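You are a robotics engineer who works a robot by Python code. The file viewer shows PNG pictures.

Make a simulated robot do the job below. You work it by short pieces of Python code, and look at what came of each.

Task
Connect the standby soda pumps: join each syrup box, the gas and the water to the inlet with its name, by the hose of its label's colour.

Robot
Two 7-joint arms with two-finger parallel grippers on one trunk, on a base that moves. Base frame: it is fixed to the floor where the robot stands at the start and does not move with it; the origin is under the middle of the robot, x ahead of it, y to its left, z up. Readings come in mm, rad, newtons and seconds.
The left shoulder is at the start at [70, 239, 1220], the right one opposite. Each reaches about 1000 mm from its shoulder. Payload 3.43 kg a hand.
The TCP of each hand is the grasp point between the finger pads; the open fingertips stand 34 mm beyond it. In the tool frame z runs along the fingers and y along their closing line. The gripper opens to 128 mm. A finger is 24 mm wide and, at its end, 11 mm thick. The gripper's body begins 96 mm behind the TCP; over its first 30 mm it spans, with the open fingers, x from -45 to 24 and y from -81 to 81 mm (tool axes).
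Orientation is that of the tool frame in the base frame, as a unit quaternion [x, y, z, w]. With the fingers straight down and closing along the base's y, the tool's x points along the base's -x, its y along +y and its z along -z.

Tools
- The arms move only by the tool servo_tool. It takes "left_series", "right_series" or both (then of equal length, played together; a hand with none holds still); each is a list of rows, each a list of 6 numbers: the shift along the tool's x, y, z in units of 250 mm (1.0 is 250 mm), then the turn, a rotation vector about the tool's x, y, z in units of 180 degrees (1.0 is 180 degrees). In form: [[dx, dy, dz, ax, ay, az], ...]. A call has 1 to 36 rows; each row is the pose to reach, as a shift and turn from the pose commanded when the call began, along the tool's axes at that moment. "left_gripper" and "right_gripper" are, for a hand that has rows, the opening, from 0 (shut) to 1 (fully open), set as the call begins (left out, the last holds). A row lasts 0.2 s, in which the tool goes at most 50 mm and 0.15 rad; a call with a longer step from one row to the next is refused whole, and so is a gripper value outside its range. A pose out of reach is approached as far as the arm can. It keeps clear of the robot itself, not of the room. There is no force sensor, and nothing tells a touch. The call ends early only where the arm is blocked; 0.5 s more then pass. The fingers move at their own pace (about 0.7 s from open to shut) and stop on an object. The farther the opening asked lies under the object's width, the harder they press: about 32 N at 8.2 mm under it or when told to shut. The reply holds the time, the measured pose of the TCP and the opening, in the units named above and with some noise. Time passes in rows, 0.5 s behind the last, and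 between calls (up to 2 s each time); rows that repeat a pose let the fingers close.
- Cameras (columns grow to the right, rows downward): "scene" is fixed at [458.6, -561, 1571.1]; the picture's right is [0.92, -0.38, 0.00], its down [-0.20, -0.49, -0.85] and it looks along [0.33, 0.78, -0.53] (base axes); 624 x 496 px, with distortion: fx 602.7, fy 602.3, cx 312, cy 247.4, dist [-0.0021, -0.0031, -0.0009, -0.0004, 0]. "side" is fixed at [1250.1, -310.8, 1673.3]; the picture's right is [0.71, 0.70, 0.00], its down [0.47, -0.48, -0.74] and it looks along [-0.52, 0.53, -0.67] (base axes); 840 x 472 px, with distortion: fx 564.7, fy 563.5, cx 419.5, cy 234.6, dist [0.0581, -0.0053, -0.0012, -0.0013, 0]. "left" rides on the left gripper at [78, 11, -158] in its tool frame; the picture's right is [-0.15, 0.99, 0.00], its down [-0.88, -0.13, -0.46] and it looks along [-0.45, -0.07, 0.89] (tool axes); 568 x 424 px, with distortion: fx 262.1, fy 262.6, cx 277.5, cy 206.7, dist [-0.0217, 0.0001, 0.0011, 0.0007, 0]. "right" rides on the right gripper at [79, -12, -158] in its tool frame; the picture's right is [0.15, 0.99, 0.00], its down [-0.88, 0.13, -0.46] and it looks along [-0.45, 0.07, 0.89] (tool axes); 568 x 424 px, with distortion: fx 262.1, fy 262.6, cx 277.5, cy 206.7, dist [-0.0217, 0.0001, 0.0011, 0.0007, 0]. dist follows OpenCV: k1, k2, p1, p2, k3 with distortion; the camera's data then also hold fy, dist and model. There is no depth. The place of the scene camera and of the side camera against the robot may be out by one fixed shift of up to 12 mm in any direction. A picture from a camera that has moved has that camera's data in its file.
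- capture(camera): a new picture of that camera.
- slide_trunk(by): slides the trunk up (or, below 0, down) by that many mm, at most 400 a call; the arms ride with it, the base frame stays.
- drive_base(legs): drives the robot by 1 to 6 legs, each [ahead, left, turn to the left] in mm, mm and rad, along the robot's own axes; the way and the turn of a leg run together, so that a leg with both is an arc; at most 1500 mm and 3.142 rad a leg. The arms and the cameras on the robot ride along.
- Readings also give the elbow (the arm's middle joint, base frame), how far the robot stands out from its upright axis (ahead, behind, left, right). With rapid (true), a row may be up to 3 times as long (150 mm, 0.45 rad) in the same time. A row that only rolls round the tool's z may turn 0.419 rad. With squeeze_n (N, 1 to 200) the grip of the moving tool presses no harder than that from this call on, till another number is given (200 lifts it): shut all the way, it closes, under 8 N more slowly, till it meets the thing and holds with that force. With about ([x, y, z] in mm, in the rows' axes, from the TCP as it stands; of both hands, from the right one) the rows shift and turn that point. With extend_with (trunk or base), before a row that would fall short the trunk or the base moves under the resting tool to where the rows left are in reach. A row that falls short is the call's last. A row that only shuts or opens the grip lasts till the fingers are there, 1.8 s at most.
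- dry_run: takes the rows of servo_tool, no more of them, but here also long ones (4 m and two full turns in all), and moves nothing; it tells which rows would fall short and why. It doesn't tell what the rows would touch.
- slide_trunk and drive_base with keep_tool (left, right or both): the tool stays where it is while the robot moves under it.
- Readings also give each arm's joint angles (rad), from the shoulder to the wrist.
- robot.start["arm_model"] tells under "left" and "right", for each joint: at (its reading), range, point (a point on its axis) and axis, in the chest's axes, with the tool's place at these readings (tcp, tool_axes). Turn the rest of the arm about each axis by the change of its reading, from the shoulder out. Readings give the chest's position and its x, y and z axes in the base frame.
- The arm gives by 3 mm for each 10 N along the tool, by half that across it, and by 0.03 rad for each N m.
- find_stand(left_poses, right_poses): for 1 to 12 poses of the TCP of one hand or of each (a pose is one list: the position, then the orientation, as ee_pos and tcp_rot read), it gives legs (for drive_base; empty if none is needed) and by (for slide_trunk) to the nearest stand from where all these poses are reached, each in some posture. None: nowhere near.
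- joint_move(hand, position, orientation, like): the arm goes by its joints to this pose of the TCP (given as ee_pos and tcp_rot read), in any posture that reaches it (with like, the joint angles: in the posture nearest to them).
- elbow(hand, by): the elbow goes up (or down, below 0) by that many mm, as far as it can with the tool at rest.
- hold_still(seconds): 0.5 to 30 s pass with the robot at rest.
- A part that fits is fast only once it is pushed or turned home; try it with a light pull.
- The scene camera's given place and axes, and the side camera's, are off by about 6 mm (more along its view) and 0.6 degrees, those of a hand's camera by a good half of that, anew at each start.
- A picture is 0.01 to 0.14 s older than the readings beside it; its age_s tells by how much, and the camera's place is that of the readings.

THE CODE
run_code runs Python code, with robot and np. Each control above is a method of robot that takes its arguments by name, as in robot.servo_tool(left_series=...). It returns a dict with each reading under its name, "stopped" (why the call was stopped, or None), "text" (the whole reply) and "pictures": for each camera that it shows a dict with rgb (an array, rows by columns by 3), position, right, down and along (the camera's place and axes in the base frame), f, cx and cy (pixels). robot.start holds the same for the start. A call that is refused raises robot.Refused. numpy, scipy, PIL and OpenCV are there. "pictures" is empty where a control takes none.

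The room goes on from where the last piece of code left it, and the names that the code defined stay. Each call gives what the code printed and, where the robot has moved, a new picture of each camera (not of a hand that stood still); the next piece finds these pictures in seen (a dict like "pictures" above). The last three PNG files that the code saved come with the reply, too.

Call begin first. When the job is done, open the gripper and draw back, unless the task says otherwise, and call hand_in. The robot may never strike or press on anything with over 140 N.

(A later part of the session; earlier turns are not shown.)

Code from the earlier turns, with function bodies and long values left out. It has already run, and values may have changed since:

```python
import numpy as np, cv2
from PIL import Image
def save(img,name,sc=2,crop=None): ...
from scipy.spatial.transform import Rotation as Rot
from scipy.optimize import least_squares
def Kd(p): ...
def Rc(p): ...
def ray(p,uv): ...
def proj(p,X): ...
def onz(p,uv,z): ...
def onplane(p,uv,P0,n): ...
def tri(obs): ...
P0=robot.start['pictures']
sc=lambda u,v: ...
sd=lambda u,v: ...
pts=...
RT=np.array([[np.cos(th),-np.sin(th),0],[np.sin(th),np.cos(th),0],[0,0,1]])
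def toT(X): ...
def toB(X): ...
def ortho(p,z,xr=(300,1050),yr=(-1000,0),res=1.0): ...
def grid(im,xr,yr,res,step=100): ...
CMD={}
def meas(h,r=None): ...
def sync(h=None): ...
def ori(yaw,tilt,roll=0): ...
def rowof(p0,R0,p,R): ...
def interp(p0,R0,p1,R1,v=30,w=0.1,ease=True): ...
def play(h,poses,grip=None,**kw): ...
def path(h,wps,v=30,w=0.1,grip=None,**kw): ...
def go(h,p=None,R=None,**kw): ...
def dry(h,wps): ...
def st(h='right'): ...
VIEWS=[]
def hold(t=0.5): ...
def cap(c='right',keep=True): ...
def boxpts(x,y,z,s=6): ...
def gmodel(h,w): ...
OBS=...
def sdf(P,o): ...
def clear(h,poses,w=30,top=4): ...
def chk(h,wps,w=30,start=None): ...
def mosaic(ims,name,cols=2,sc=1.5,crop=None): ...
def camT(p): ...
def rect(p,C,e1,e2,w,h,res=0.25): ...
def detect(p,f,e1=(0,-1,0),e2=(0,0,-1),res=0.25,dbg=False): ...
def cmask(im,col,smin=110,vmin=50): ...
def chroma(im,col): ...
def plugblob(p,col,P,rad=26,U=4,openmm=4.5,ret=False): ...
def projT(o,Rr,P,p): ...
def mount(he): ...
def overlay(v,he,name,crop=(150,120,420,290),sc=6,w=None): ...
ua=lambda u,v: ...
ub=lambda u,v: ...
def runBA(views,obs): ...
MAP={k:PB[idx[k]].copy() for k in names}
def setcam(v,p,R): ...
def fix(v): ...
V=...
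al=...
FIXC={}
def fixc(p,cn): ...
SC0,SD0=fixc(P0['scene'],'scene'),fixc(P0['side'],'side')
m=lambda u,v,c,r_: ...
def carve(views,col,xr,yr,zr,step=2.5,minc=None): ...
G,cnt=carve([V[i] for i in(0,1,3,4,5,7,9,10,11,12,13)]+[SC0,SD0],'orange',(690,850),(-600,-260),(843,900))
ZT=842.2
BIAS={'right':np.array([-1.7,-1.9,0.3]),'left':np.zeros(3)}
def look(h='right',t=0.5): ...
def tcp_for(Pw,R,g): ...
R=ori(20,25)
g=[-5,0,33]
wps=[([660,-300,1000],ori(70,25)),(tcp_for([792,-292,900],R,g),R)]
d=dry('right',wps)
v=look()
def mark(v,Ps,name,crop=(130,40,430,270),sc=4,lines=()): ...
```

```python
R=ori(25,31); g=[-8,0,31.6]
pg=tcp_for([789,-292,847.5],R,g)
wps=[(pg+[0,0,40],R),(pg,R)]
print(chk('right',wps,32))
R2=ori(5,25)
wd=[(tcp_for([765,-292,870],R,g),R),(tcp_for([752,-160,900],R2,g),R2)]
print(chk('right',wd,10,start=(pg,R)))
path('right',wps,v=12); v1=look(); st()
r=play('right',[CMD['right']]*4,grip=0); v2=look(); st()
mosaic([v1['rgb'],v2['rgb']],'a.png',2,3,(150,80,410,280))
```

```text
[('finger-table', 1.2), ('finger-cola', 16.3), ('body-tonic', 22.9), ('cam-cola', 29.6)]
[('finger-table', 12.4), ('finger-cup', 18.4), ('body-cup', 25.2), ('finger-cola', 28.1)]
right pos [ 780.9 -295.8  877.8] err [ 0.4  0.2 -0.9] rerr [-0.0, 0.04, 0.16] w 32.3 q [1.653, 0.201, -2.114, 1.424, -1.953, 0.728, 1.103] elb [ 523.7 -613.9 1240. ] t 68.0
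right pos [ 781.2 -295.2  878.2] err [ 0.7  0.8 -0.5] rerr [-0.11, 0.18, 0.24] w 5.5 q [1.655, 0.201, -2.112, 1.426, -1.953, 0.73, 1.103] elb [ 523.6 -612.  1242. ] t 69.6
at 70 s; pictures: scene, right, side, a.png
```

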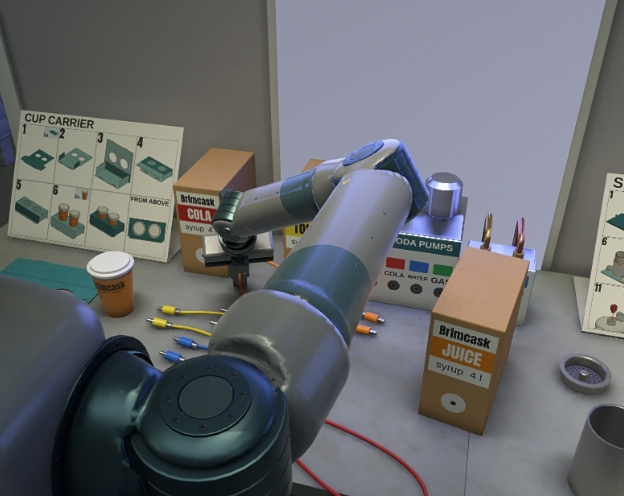

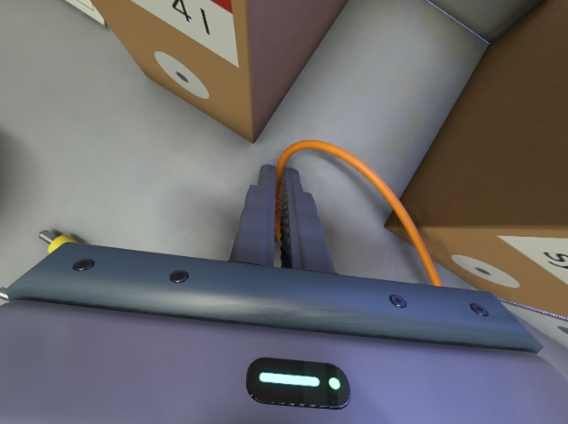

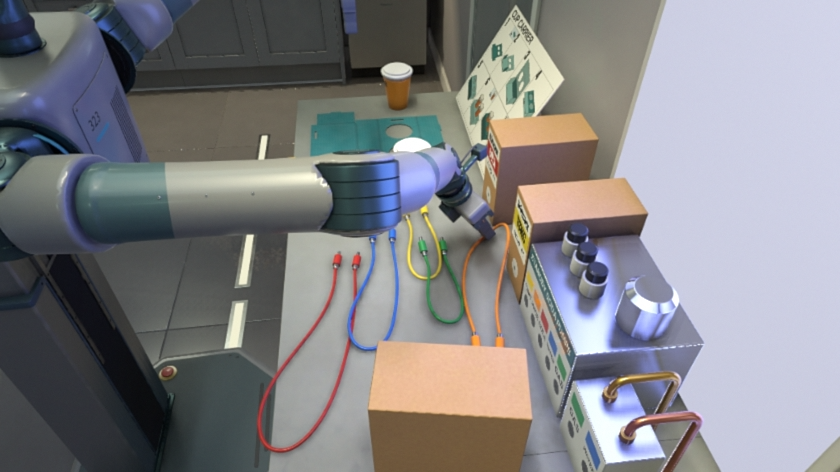

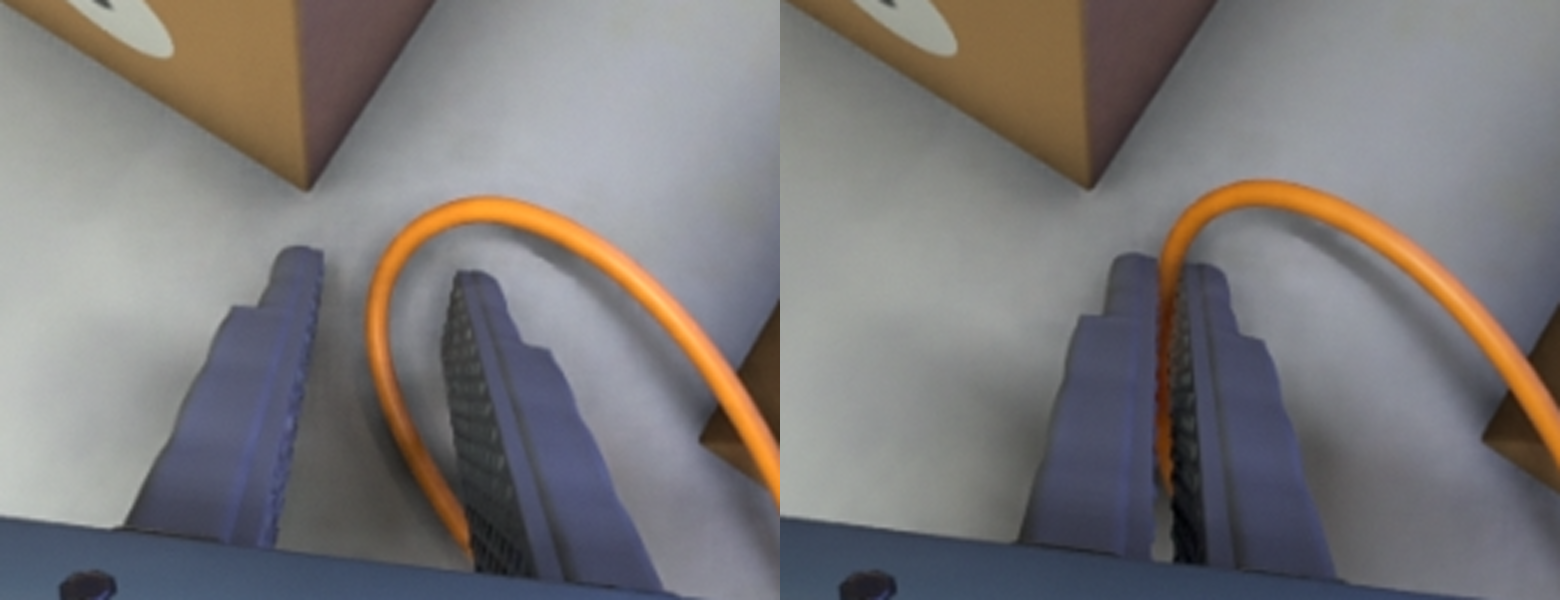

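```python
wd=[(tcp_for([760,-292,880],R,g),R),(tcp_for([755,-150,905],R2,g),R2)]
print(chk('right',wd,8)); d=dry('right',wd); print(d)
if d.startswith('every'):
    path('right',wd,v=14); v=look(); st()
```

```text
[('finger-table', 12.0), ('finger-cup', 23.5), ('finger-cola', 26.2), ('cam-sign', 28.3)]
every row is in reach
right pos [ 748.6 -150.4  937.2] err [-0.3  0.1  0.2] rerr [-0.08, -0.01, -0.12] w 5.5 q [1.682, -0.166, -1.997, 1.122, -1.719, 1.082, 1.339] elb [ 510.7 -453.7 1262.2] t 75.0
at 75 s; pictures: scene, right, side
```

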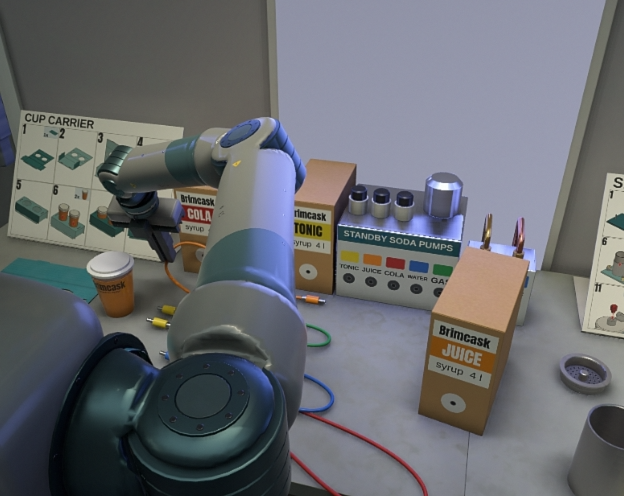

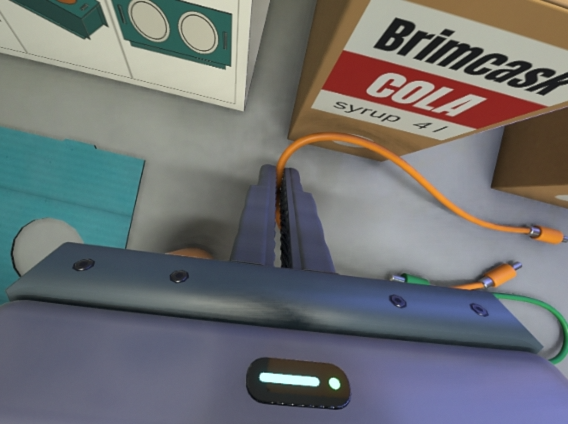

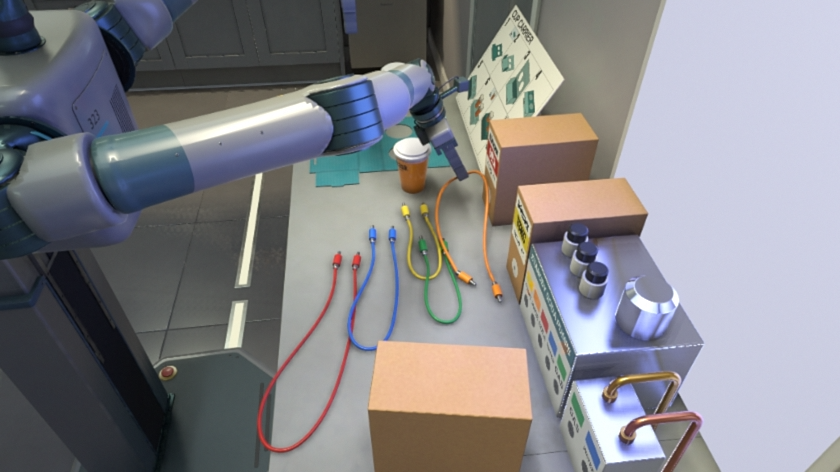

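```python
R3=ori(55,25)
wd=[(tcp_for([756,-140,900],R3,g),R3)]
print(chk('right',wd,8)); d=dry('right',wd); print(d)
if d.startswith('every'):
    path('right',wd,v=14,w=0.08); v=look(); st()
    s_=cap('side',False); save(s_['rgb'],'a.png',5,(370,130,560,340))
```

```text
[('body-cola', 3.9), ('finger-cup', 18.1), ('cam-sign', 30.9), ('finger-cola', 32.3)]
every row is in reach
right pos [ 752.8 -144.8  933.1] err [0.3 0.2 1.1] rerr [0.15, 0.14, 0.01] w 5.5 q [1.585, -0.021, -1.834, 1.11, -1.534, 0.909, 0.222] elb [ 525.1 -512.6 1221.8] t 79.4
at 79 s; pictures: scene, right, side, a.png
```

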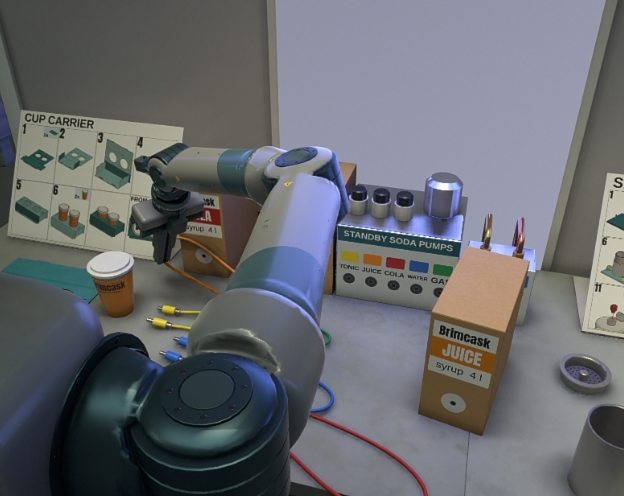

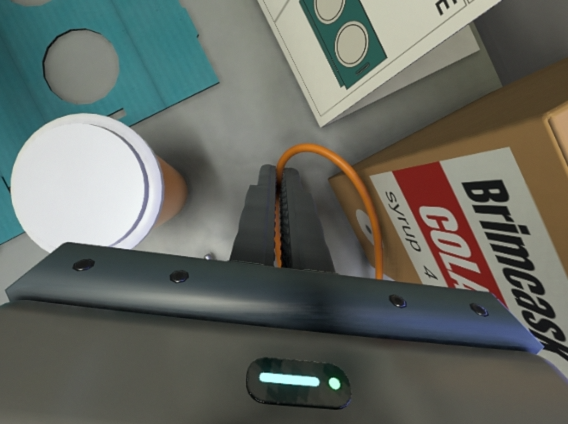

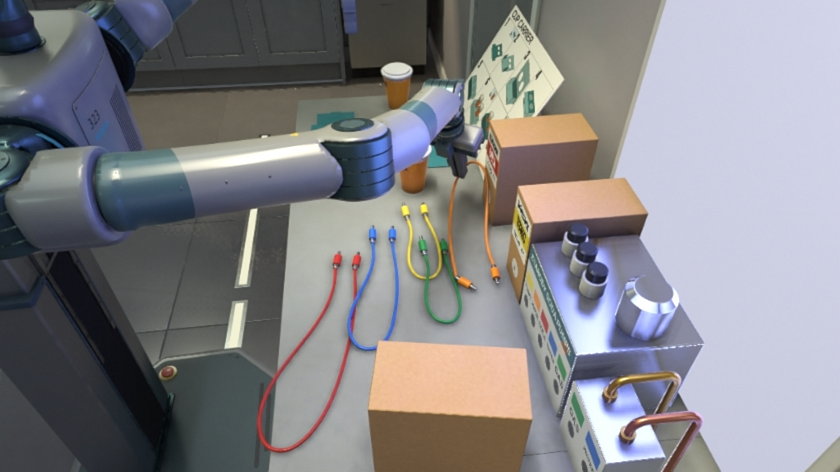

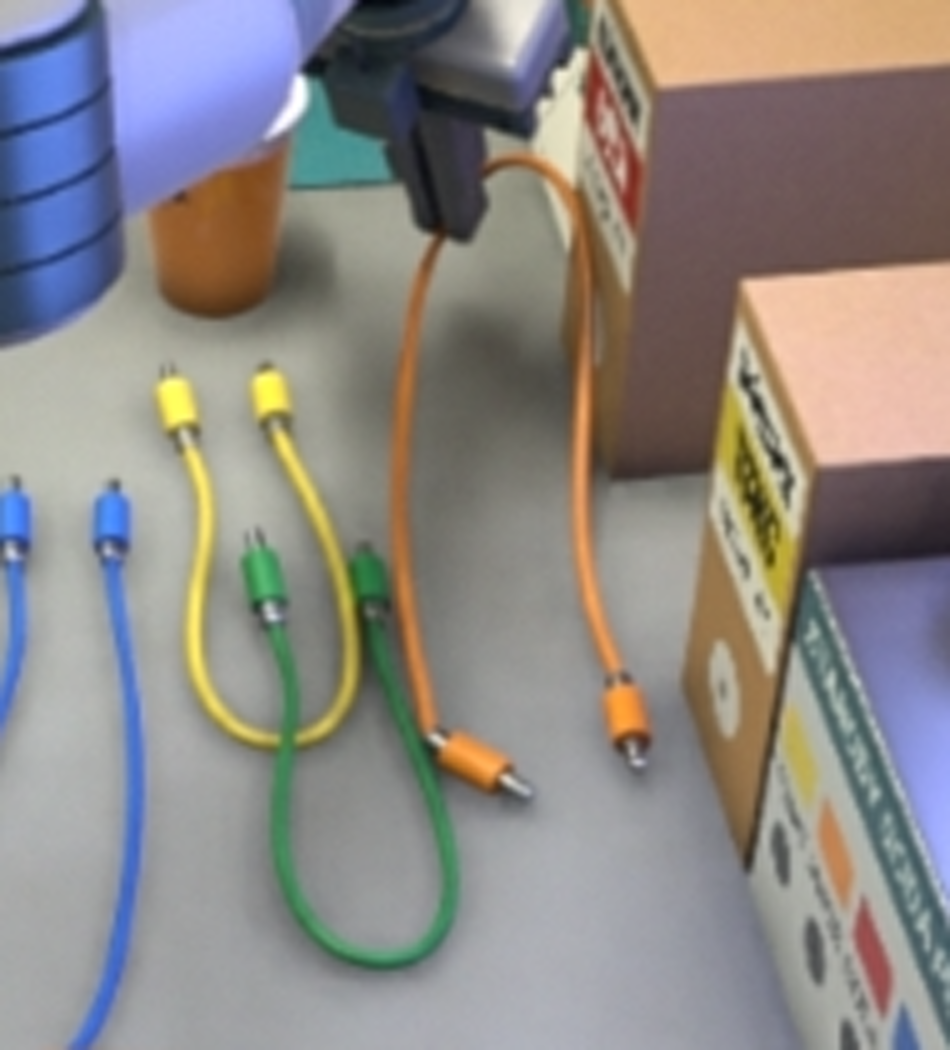

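```python
def safe(h,wps,w=30,minc=5,ignore=(),**kw):
    c=clear(h,sum([interp(np.array(a[0],float),a[1],np.array(b[0],float),b[1],15,0.08,False) for a,b in zip([CMD[h]]+list(wps[:-1]),wps)],[]),w,top=8)
    print(c[:4]); bad=[x for x in c if x[1]<minc and x[0] not in ignore]
    d=dry(h,wps)
    if bad or not d.startswith('every'):
        print('NOT MOVED',bad,d); raise RuntimeError('unsafe')
    return path(h,wps,**kw)
R4=ori(35,22)
for z in(860,875,890): print(z,clear('right',[(tcp_for([757,-150,z],R4,g),R4)],20))
```

```text
860 [('body-cup', 0.4), ('finger-table', 14.1), ('finger-cup', 14.5), ('body-cola', 23.4)]
875 [('finger-cup', 14.5), ('body-cup', 15.4), ('body-cola', 23.4), ('finger-cola', 27.0)]
890 [('finger-cup', 16.0), ('body-cola', 23.4), ('finger-cola', 27.0), ('cam-sign', 28.0)]
at 79 s; pictures: none, as the robot has not moved
```

```python
safe('right',[(tcp_for([759,-152,875],R4,g),R4)],20,v=10)
play('right',[CMD['right']]*4,grip=20/128)
p,R=CMD['right']
safe('right',[(p+[-5,0,70],R),([690,-360,960],ori(90,30))],20,v=25)
v=look(); st(); save(v['rgb'],'a.png',2.5,(0,0,568,300))
```

```text
[('body-cola', 7.1), ('body-cup', 15.4), ('finger-cup', 17.3), ('finger-cola', 25.0)]
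[('finger-cup', 17.8), ('body-cola', 22.4), ('finger-cola', 26.0), ('cam-sign', 28.4)]
right pos [ 690.3 -359.8  959.2] err [ 0.3  0.2 -0.8] rerr [0.14, 0.16, 0.01] w 20.1 q [1.553, 0.541, -1.709, 1.543, -1.267, 0.984, -0.658] elb [ 484.7 -748.8 1218. ] t 87.2
at 87 s; pictures: scene, right, side, a.png
```

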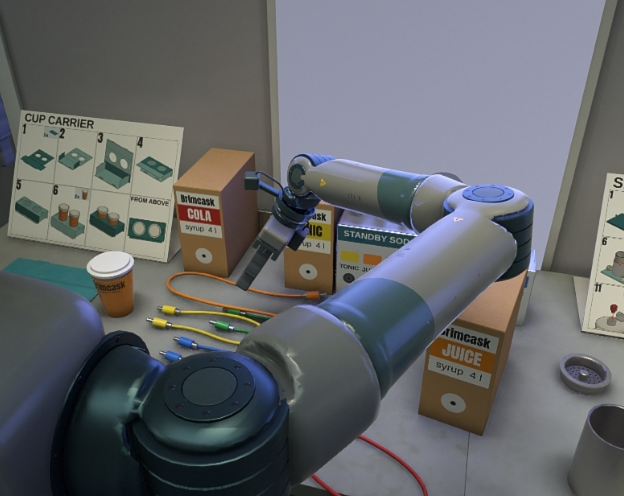

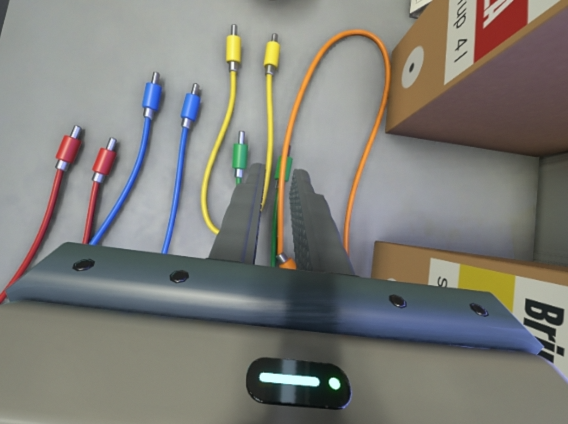

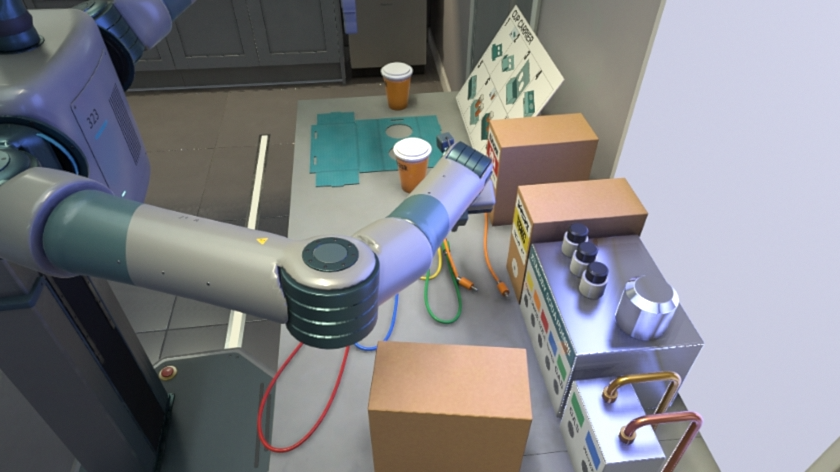

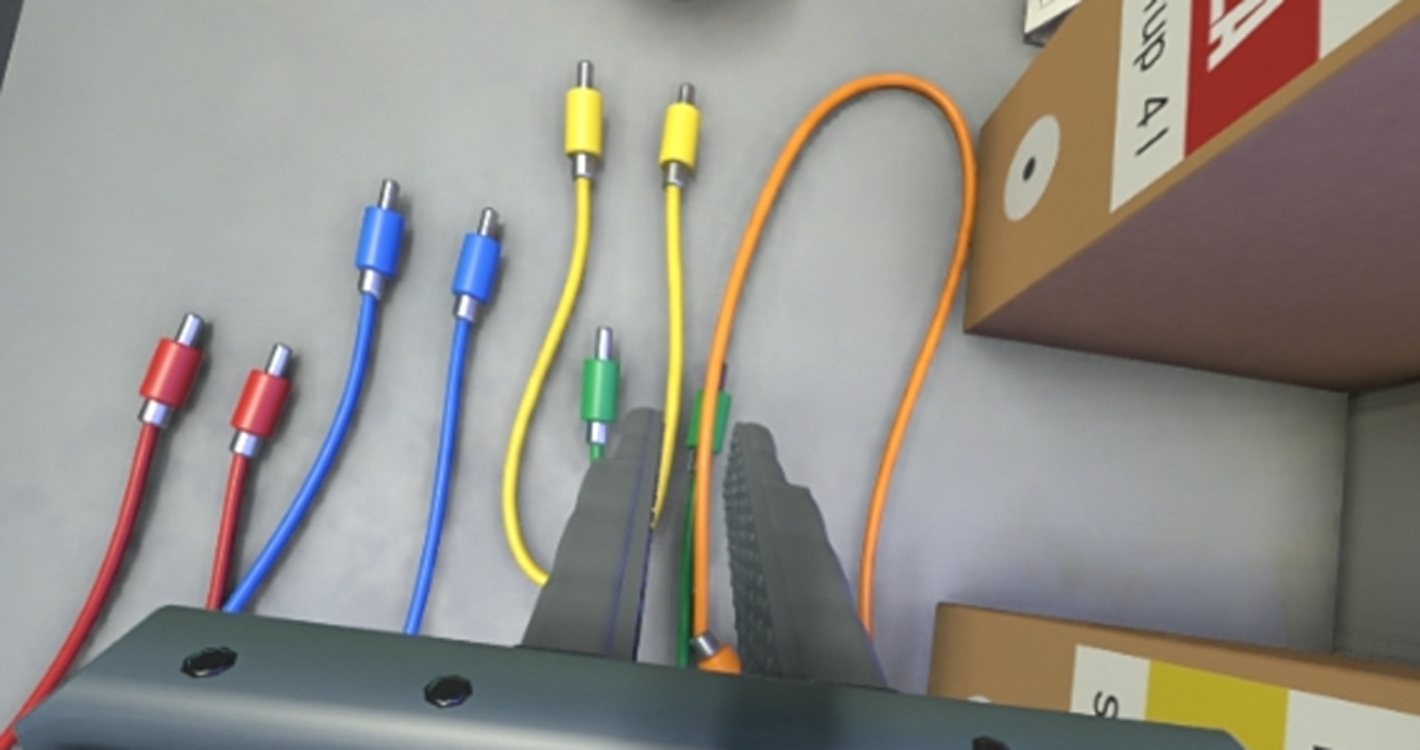

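```python
def gpt(tilt,depth=6.0,back=None):
    # plug body centre in the tool frame: axis lies 'depth' above the lowest finger corner; 'back' = body centre ahead of that corner
    a=np.radians(tilt); ax=np.array([np.cos(a),0,np.sin(a)]); up=np.array([np.sin(a),0,-np.cos(a)])
    if back is None: back=max(24*np.cos(a)-9.0,0) if tilt>8 else 15
    return np.array([-12,0,34.])+up*depth+ax*back, ax
for sock in['oG','oW','iG','iW']:
    print(sock)
    for tilt in((-5,0,5,10,15,20) if sock[0]=='o' else (30,)):
        g,ax=gpt(tilt); o=[]
        for roll in((0,20,30,40,50) if sock[0]=='o' else (0,-10,-20,-30)):
            R=ori(0,tilt,roll); ps=[(tcp_for(MAP[sock]-[d,0,0],R,g),R) for d in(13,22,31)]
            g_=gmodel('right',20); res=[]
            for k,P in g_.items():
                for n,ob in OBS.items():
                    if k=='finger' and n in('supply','pump'): continue
                    res.append((min(sdf(P@R.T+p,ob).min() for p,R in ps),k+'-'+n))
            m_=min(res); o.append(f'{roll}:{m_[0]:.0f} {m_[1]}')
        print('  tilt',tilt,o)
print(ori(0,0,30))
```

```text
oG
  tilt -5 ['0:0 body-pump', '20:7 cam-pipes', '30:-11 wrist-sign2', '40:-40 wrist-sign2', '50:-59 wrist-sign2']
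  tilt 0 ['0:2 body-juice', '20:2 body-juice', '30:-7 wrist-sign2', '40:-28 wrist-sign2', '50:-34 wrist-sign2']
  tilt 5 ['0:-10 body-juice', '20:-9 body-juice', '30:-5 body-juice', '40:-7 wrist-sign2', '50:-11 wrist-sign2']
  tilt 10 ['0:-19 body-juice', '20:-18 body-juice', '30:-15 body-juice', '40:-11 body-juice', '50:-13 cam-sign2']
  tilt 15 ['0:-30 body-juice', '20:-27 body-juice', '30:-25 body-juice', '40:-22 body-juice', '50:-18 body-juice']
  tilt 20 ['0:-37 body-juice', '20:-36 body-juice', '30:-34 body-juice', '40:-30 body-juice', '50:-27 body-juice']
oW
  tilt -5 ['0:12 body-pipes', '20:-14 wrist-sign2', '30:-38 wrist-sign2', '40:-56 wrist-sign2', '50:-61 wrist-sign2']
  tilt 0 ['0:5 body-juice', '20:-15 body-sign2', '30:-29 wrist-sign2', '40:-35 cam-sign2', '50:-61 cam-sign2']
  tilt 5 ['0:-9 body-juice', '20:-2 body-sign2', '30:-10 wrist-sign2', '40:-41 cam-sign2', '50:-69 cam-sign2']
  tilt 10 ['0:-20 body-juice', '20:-10 body-juice', '30:-12 cam-sign2', '40:-46 cam-sign2', '50:-55 cam-sign2']
  tilt 15 ['0:-30 body-juice', '20:-20 body-juice', '30:-15 cam-sign2', '40:-35 cam-sign2', '50:-42 cam-sign2']
  tilt 20 ['0:-37 body-juice', '20:-29 body-juice', '30:-16 body-juice', '40:-24 cam-sign2', '50:-27 cam-sign2']
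iG
  tilt 30 ['0:-49 body-juice', '-10:-40 body-juice', '-20:-22 body-juice', '-30:-2 body-juice']
iW
  tilt 30 ['0:-15 body-juice', '-10:4 body-juice', '-20:23 body-juice', '-30:29 finger-table']
[[ 1.   0.   0. ]
 [ 0.  -0.9  0.5]
 [ 0.  -0.5 -0.9]]
at 87 s; pictures: none, as the robot has not moved
```

```python
J0=OBS['juice']
print('sign2',[toT(onz(SC0,uv,ZT)) for uv in((581,333),(574,279),(623,339))])
print('canister base',toT(onz(SC0,(569,485),ZT)),'sieve',toT(onz(SC0,(585,378),ZT+10)))
for sh in((-70,-10),(-85,-15),(-100,-20)):
    OBS['juice']=([J0[0][0]+sh[0],J0[0][1]+sh[1],J0[0][2]],J0[1],J0[2]); print(sh)
    for sock in['oG','oW','iG','iW']:
        o=[]
        for tilt,roll in((22,0),(26,0),(30,0),(30,10 if sock[0]=='o' else -15)):
            g,ax=gpt(tilt)
            R=ori(0,tilt,roll); ps=[(tcp_for(MAP[sock]-[d,0,0],R,g),R) for d in(13,22,33)]
            g_=gmodel('right',20); res=[]
            for k,P in g_.items():
                for n,ob in OBS.items():
                    if k=='finger' and n in('supply','pump','table'): continue
                    res.append((min(sdf(P@R.T+p,ob).min() for p,R in ps),k+'-'+n))
            m_=min(res); o.append(f'{tilt}/{roll}:{m_[0]:.0f} {m_[1]}')
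        print('  ',sock,o)
OBS['juice']=J0
```

```text
sign2 [array([ 812.7, -966.3,  842.2]), array([ 994.7, -968.6,  842.2]), array([  814.6, -1039.5,   842.2])]
canister base [ 459.  -919.   842.2] sieve [ 678.1 -958.5  852.2]
(-70, -10)
   oG ['22/0:3 body-juice', '26/0:-6 body-juice', '30/0:-15 body-juice', '30/10:-14 body-juice']
   oW ['22/0:6 body-juice', '26/0:-5 body-juice', '30/0:-14 body-juice', '30/10:-9 body-juice']
   iG ['22/0:3 body-juice', '26/0:-6 body-juice', '30/0:-14 body-juice', '30/-15:-2 body-juice']
   iW ['22/0:16 body-juice', '26/0:9 body-juice', '30/0:7 body-juice', '30/-15:36 body-juice']
(-85, -15)
   oG ['22/0:15 body-juice', '26/0:3 body-juice', '30/0:-6 body-juice', '30/10:-5 body-juice']
   oW ['22/0:17 body-juice', '26/0:5 body-juice', '30/0:-5 body-juice', '30/10:-0 body-juice']
   iG ['22/0:16 body-juice', '26/0:4 body-juice', '30/0:-6 body-juice', '30/-15:12 body-juice']
   iW ['22/0:27 body-juice', '26/0:22 body-juice', '30/0:18 body-juice', '30/-15:46 body-juice']
(-100, -20)
   oG ['22/0:28 wrist-juice', '26/0:14 wrist-juice', '30/0:2 wrist-juice', '30/10:5 body-juice']
   oW ['22/0:30 body-juice', '26/0:16 body-juice', '30/0:4 body-juice', '30/10:12 body-juice']
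   iG ['22/0:30 body-juice', '26/0:15 body-juice', '30/0:3 body-juice', '30/-15:24 body-juice']
   iW ['22/0:36 cam-pumptop', '26/0:31 body-juice', '30/0:27 body-juice', '30/-15:57 cam-pumptop']
at 87 s; pictures: none, as the robot has not moved
```

```python
Rj=ori(-10.3,0)
safe('right',[([620,-500,1110],ori(40,15)),([625.3,-765,1110],Rj)],128,grip=1.0)
v=look(); st()
c,hs,yw=OBS['juice']; Rz=Rot.from_euler('z',yw,degrees=True).as_matrix()
top=[np.array(c)+Rz@np.array([a*hs[0],b*hs[1],hs[2]]) for a,b in((1,1),(1,-1),(-1,-1),(-1,1),(1,1))]
mark(v,[],'a.png',(0,0,568,300),2.5,lines=[top]);
```

```text
[('finger-juice', 25.7), ('finger-tonic', 39.8), ('body-tonic', 49.8), ('body-pump', 64.9)]
right pos [ 624.8 -763.9 1109.8] err [-0.5  1.1 -0.2] rerr [0.22, 0.14, 0.18] w 127.8 q [2.103, 1.052, -2.007, 1.641, -1.312, 1.585, 0.738] elb [ 320.  -916.3 1331.6] t 94.2
at 94 s; pictures: scene, right, side, a.png
```

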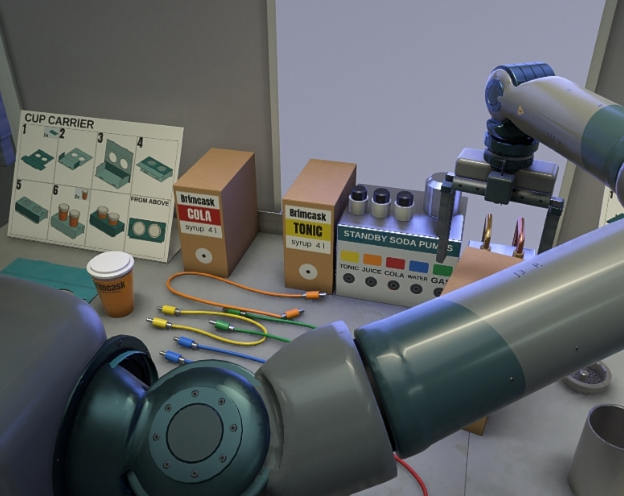

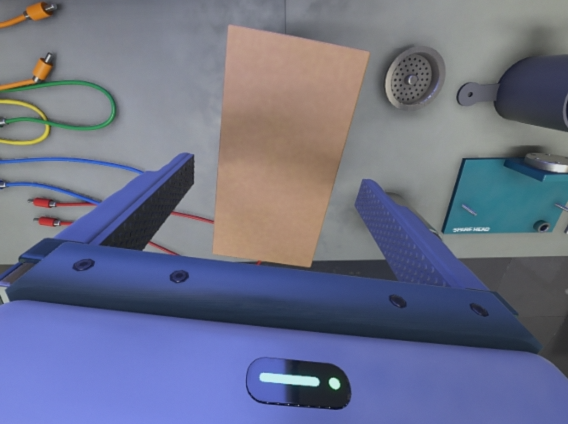

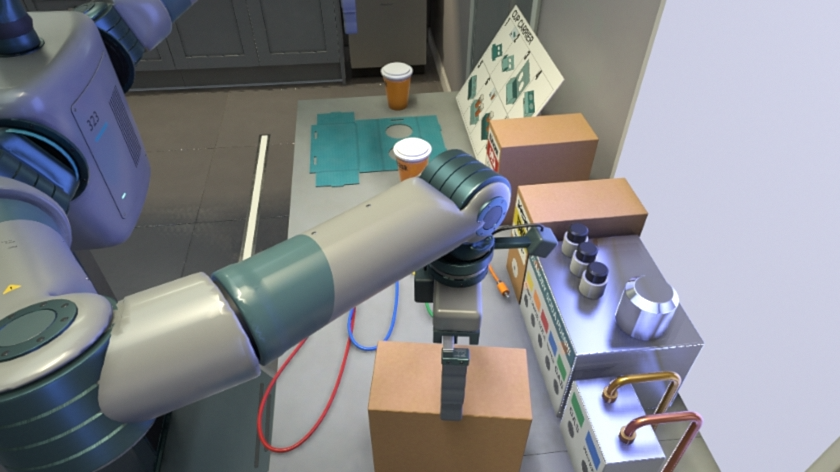

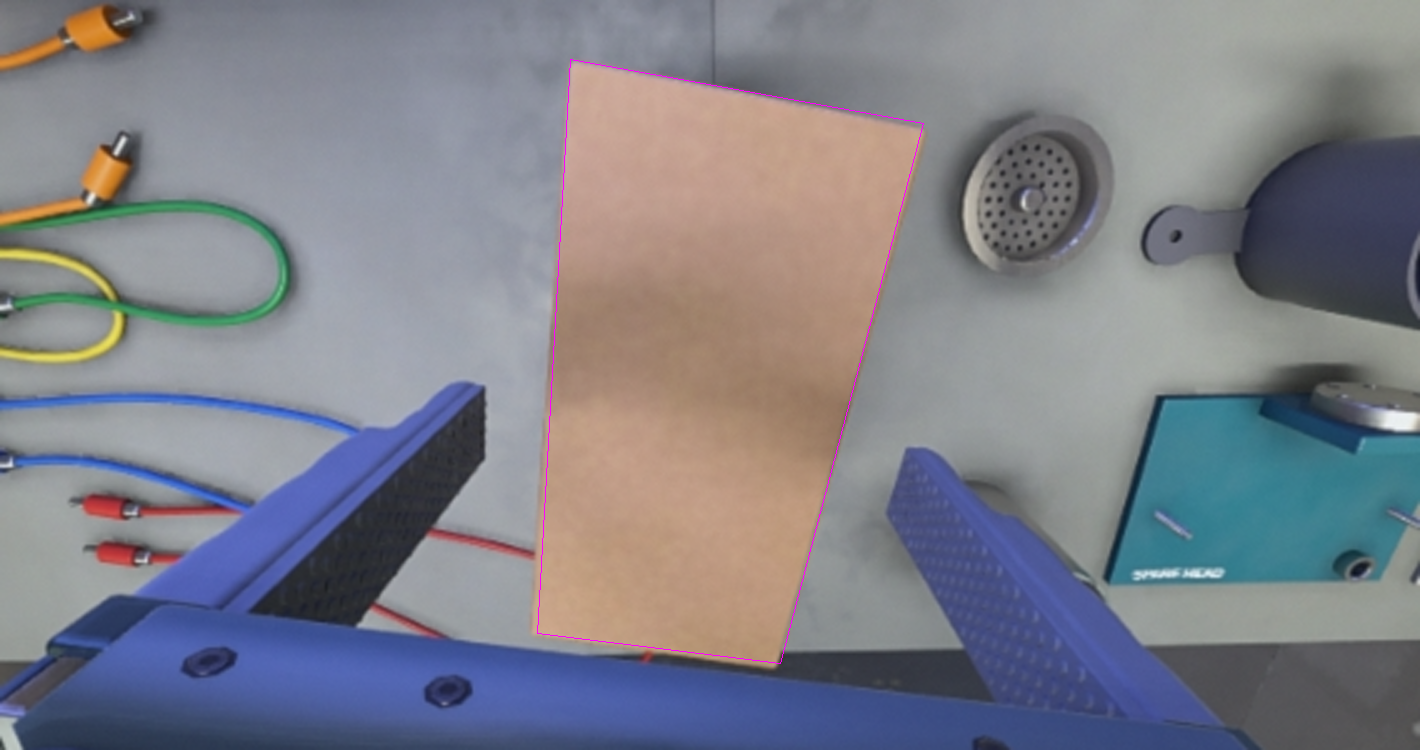

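```python
safe('right',[([624.5,-765,978],Rj)],128,v=20)
play('right',[CMD['right']]*5,grip=0.6,squeeze_n=30); v1=look(t=1.0); st()
go('right',[612.5,-767,978],Rj,v=3); v2=look(); st(); print(v2['tool'][0]-CMD['right'][0])
mosaic([v1['rgb'],v2['rgb']],'a.png',2,1.4,(0,0,568,300))
```

```text
[('finger-juice', 12.9), ('body-juice', 27.0), ('cam-juice', 76.0), ('finger-canister', 99.8)]
right pos [ 626.  -763.9  978.3] err [1.5 1.1 0.3] rerr [0.12, 0.2, 0.18] w 104.4 q [1.922, 1.068, -2.094, 1.693, -1.428, 1.339, 0.77] elb [ 329.3 -921.5 1287.3] t 99.9
right pos [ 617.6 -767.1  978.1] err [ 5.1 -0.1  0.1] rerr [0.08, 0.35, -0.29] w 103.7 q [1.929, 1.087, -2.094, 1.719, -1.435, 1.349, 0.784] elb [ 323.6 -925.1 1286.5] t 102.1
[ 4.2 -0.7  0.2]
at 102 s; pictures: scene, right, side, a.png
```

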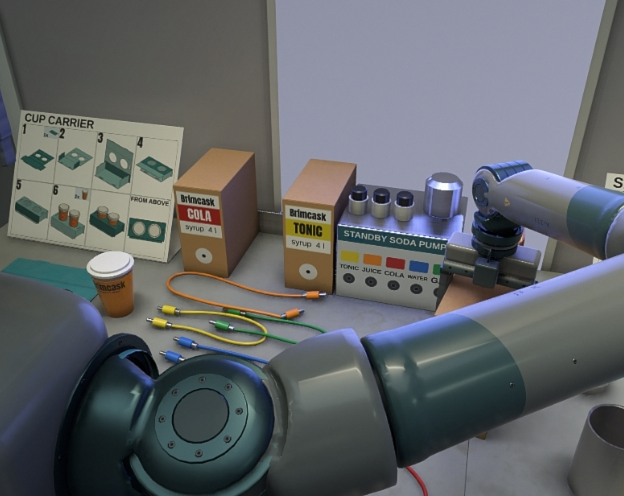

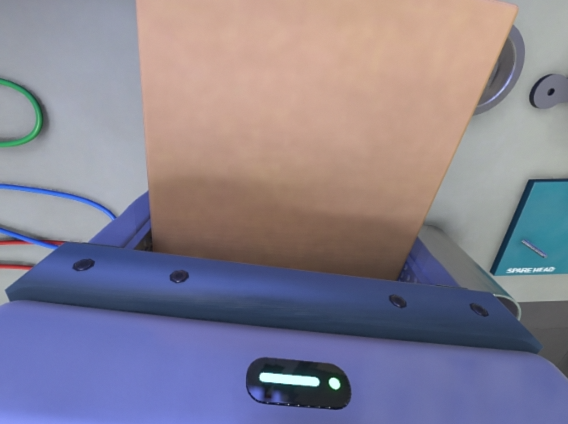

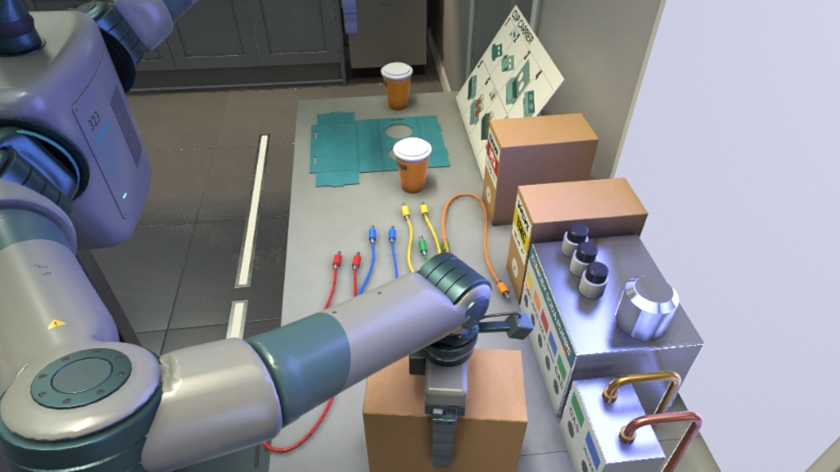

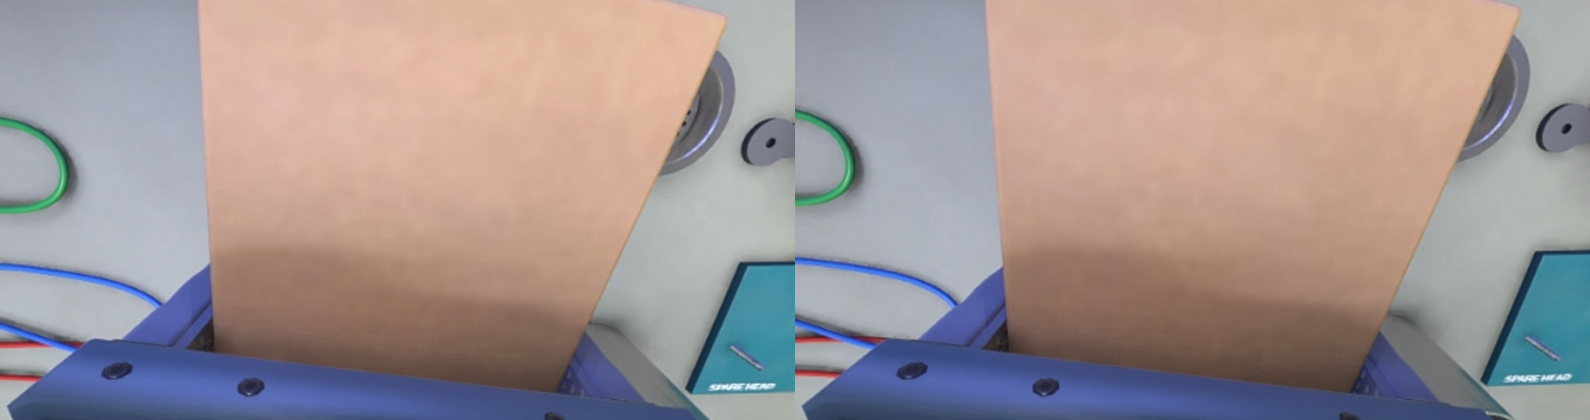

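```python
print(dry('right',[([532,-781,978],Rj)]))
go('right',[532,-781,978],Rj,v=6); v1=look(); st()
go('right',[536,-780.5,978],Rj,v=3)
play('right',[CMD['right']]*4,grip=1.0,squeeze_n=200); hold(); st()
go('right',[536,-780.5,1110],Rj,v=20); v=look(); st()
save(v['rgb'],'a.png',2.5,(0,0,568,300))
```

```text
every row is in reach
right pos [ 536.4 -782.   976.8] err [ 4.4 -1.  -1.2] rerr [0.04, 0.51, -0.18] w 103.5 q [1.97, 1.281, -2.086, 1.962, -1.515, 1.41, 0.859] elb [ 253.3 -962.8 1270.5] t 106.4
right pos [ 538.6 -779.8  977.9] err [ 2.6  0.7 -0.1] rerr [-0.16, -0.04, -0.07] w 127.7 q [1.998, 1.272, -2.121, 1.963, -1.515, 1.395, 0.86] elb [ 252.3 -965.2 1274.2] t 109.0
right pos [ 537.1 -781.  1108.1] err [ 1.1 -0.5 -1.9] rerr [-0.16, -0.04, -0.07] w 127.7 q [2.187, 1.253, -1.997, 1.915, -1.347, 1.662, 0.838] elb [ 248.2 -959.8 1306.4] t 112.0
at 112 s; pictures: scene, right, side, a.png
```

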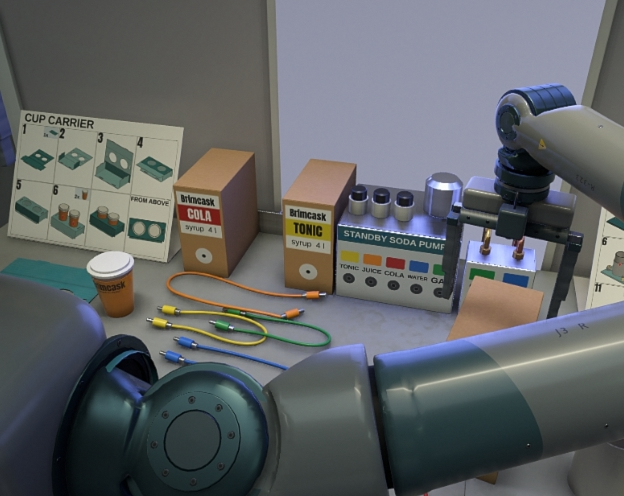

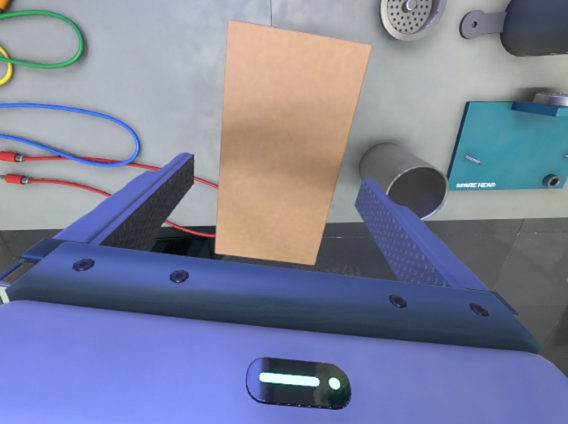

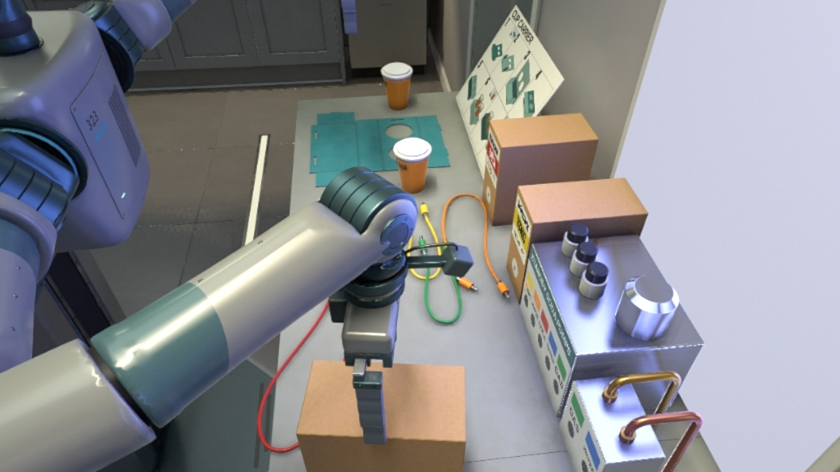

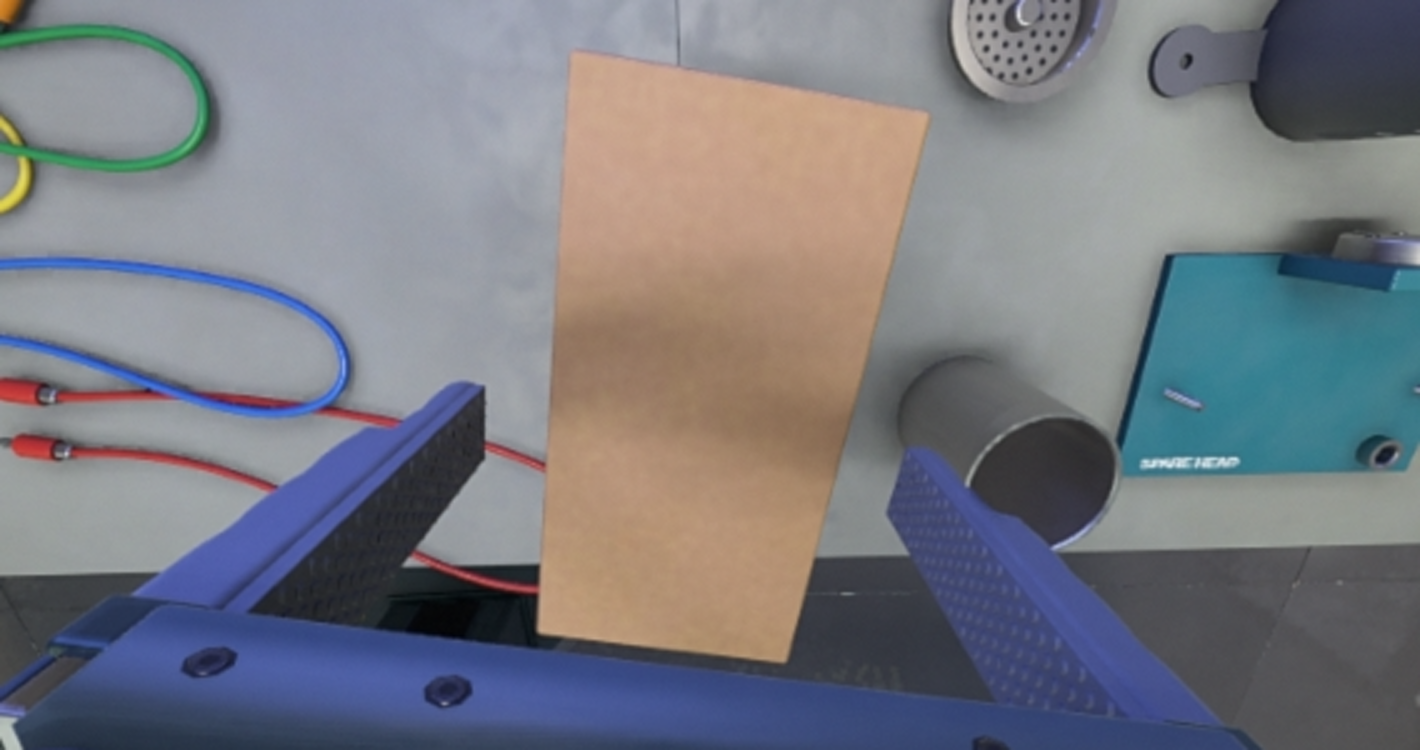

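```python
def boxfit(v,uvs,sc=2.5):
    P=np.array([toT(onz(v,((a+.5)/sc-.5,(b+.5)/sc-.5),1047)) for a,b in uvs]); c=P.mean(0); d=(P[0]+P[1]-P[2]-P[3])/2
    return c,np.degrees(np.arctan2(d[1],d[0])),np.linalg.norm(d),np.linalg.norm(P[0]-P[1])
print(boxfit(v,[(572,50),(930,113),(787,663),(537,632)]))
print('orig',boxfit(fix(VIEWS[-5]) if False else fix([x for x in VIEWS if abs(x['cmd'][0][2]-1110)<1][0]),[(570,60),(924,127),(778,668),(533,632)]))
c,yw,_,_=boxfit(v,[(572,50),(930,113),(787,663),(537,632)])
OBS['juice']=([c[0],c[1],944.5],[100,52.5,102.5],yw)
OBS['sign2']=([905,-1145,990],[92,180,155],0); OBS['canister']=([462,-950,905],[42,42,70],0)
CV=[]
for p,R in(([700,-790,1110],ori(0,25)),([745,-800,1030],ori(0,38)),([760,-740,1010],ori(-10,32)),([750,-640,980],ori(-25,35))):
    safe('right',[(p,R)],26,grip=26/128); CV.append(look()); st()
mosaic([x['rgb'] for x in CV],'a.png',2,1.4,(0,0,568,280))
```

```text
(array([ 538.4, -784.1, 1047. ]), np.float64(-10.308269672527057), np.float64(198.52217493547363), np.float64(102.21065799287595))
orig (array([ 624.4, -764.5, 1047. ]), np.float64(-10.675715753433353), np.float64(198.77898883529792), np.float64(102.49758140277801))
[('finger-juice', 26.8), ('finger-pump', 123.2), ('body-juice', 131.0), ('finger-pipes', 137.3)]
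right pos [ 701.3 -788.1 1111.4] err [1.3 1.9 1.4] rerr [-0.23, 0.1, -0.14] w 25.7 q [2.072, 1.143, -1.976, 1.71, -1.607, 1.229, 0.593] elb [ 294.8 -937.2 1308.5] t 115.5
[('body-juice', 31.4), ('finger-juice', 56.5), ('finger-supply', 60.8), ('finger-pump', 62.4)]
right pos [ 745.7 -799.2 1029.7] err [ 0.7  0.8 -0.3] rerr [0.12, 0.39, -0.21] w 25.7 q [1.899, 1.173, -2.025, 1.728, -1.901, 0.866, 0.74] elb [ 296.8 -943.4 1272.3] t 117.8
[('finger-pump', 20.6), ('body-juice', 29.6), ('finger-supply', 34.6), ('finger-juice', 58.0)]
right pos [ 760.  -740.4 1010.8] err [-0.  -0.4  0.8] rerr [-0.06, -0.15, -0.12] w 25.7 q [1.866, 0.995, -2.032, 1.71, -1.939, 1.012, 1.063] elb [ 361.8 -900.1 1288. ] t 119.8
[('body-juice', 5.9), ('finger-pump', 21.2), ('finger-supply', 35.6), ('finger-juice', 53.1)]
right pos [ 751.  -640.4  978.9] err [ 1.  -0.4 -1.1] rerr [-0.09, -0.17, 0.12] w 25.7 q [1.785, 0.778, -2.018, 1.808, -2.136, 1.239, 1.66] elb [ 424.3 -838.7 1277.8] t 123.0
at 123 s; pictures: scene, right, side, a.png
```

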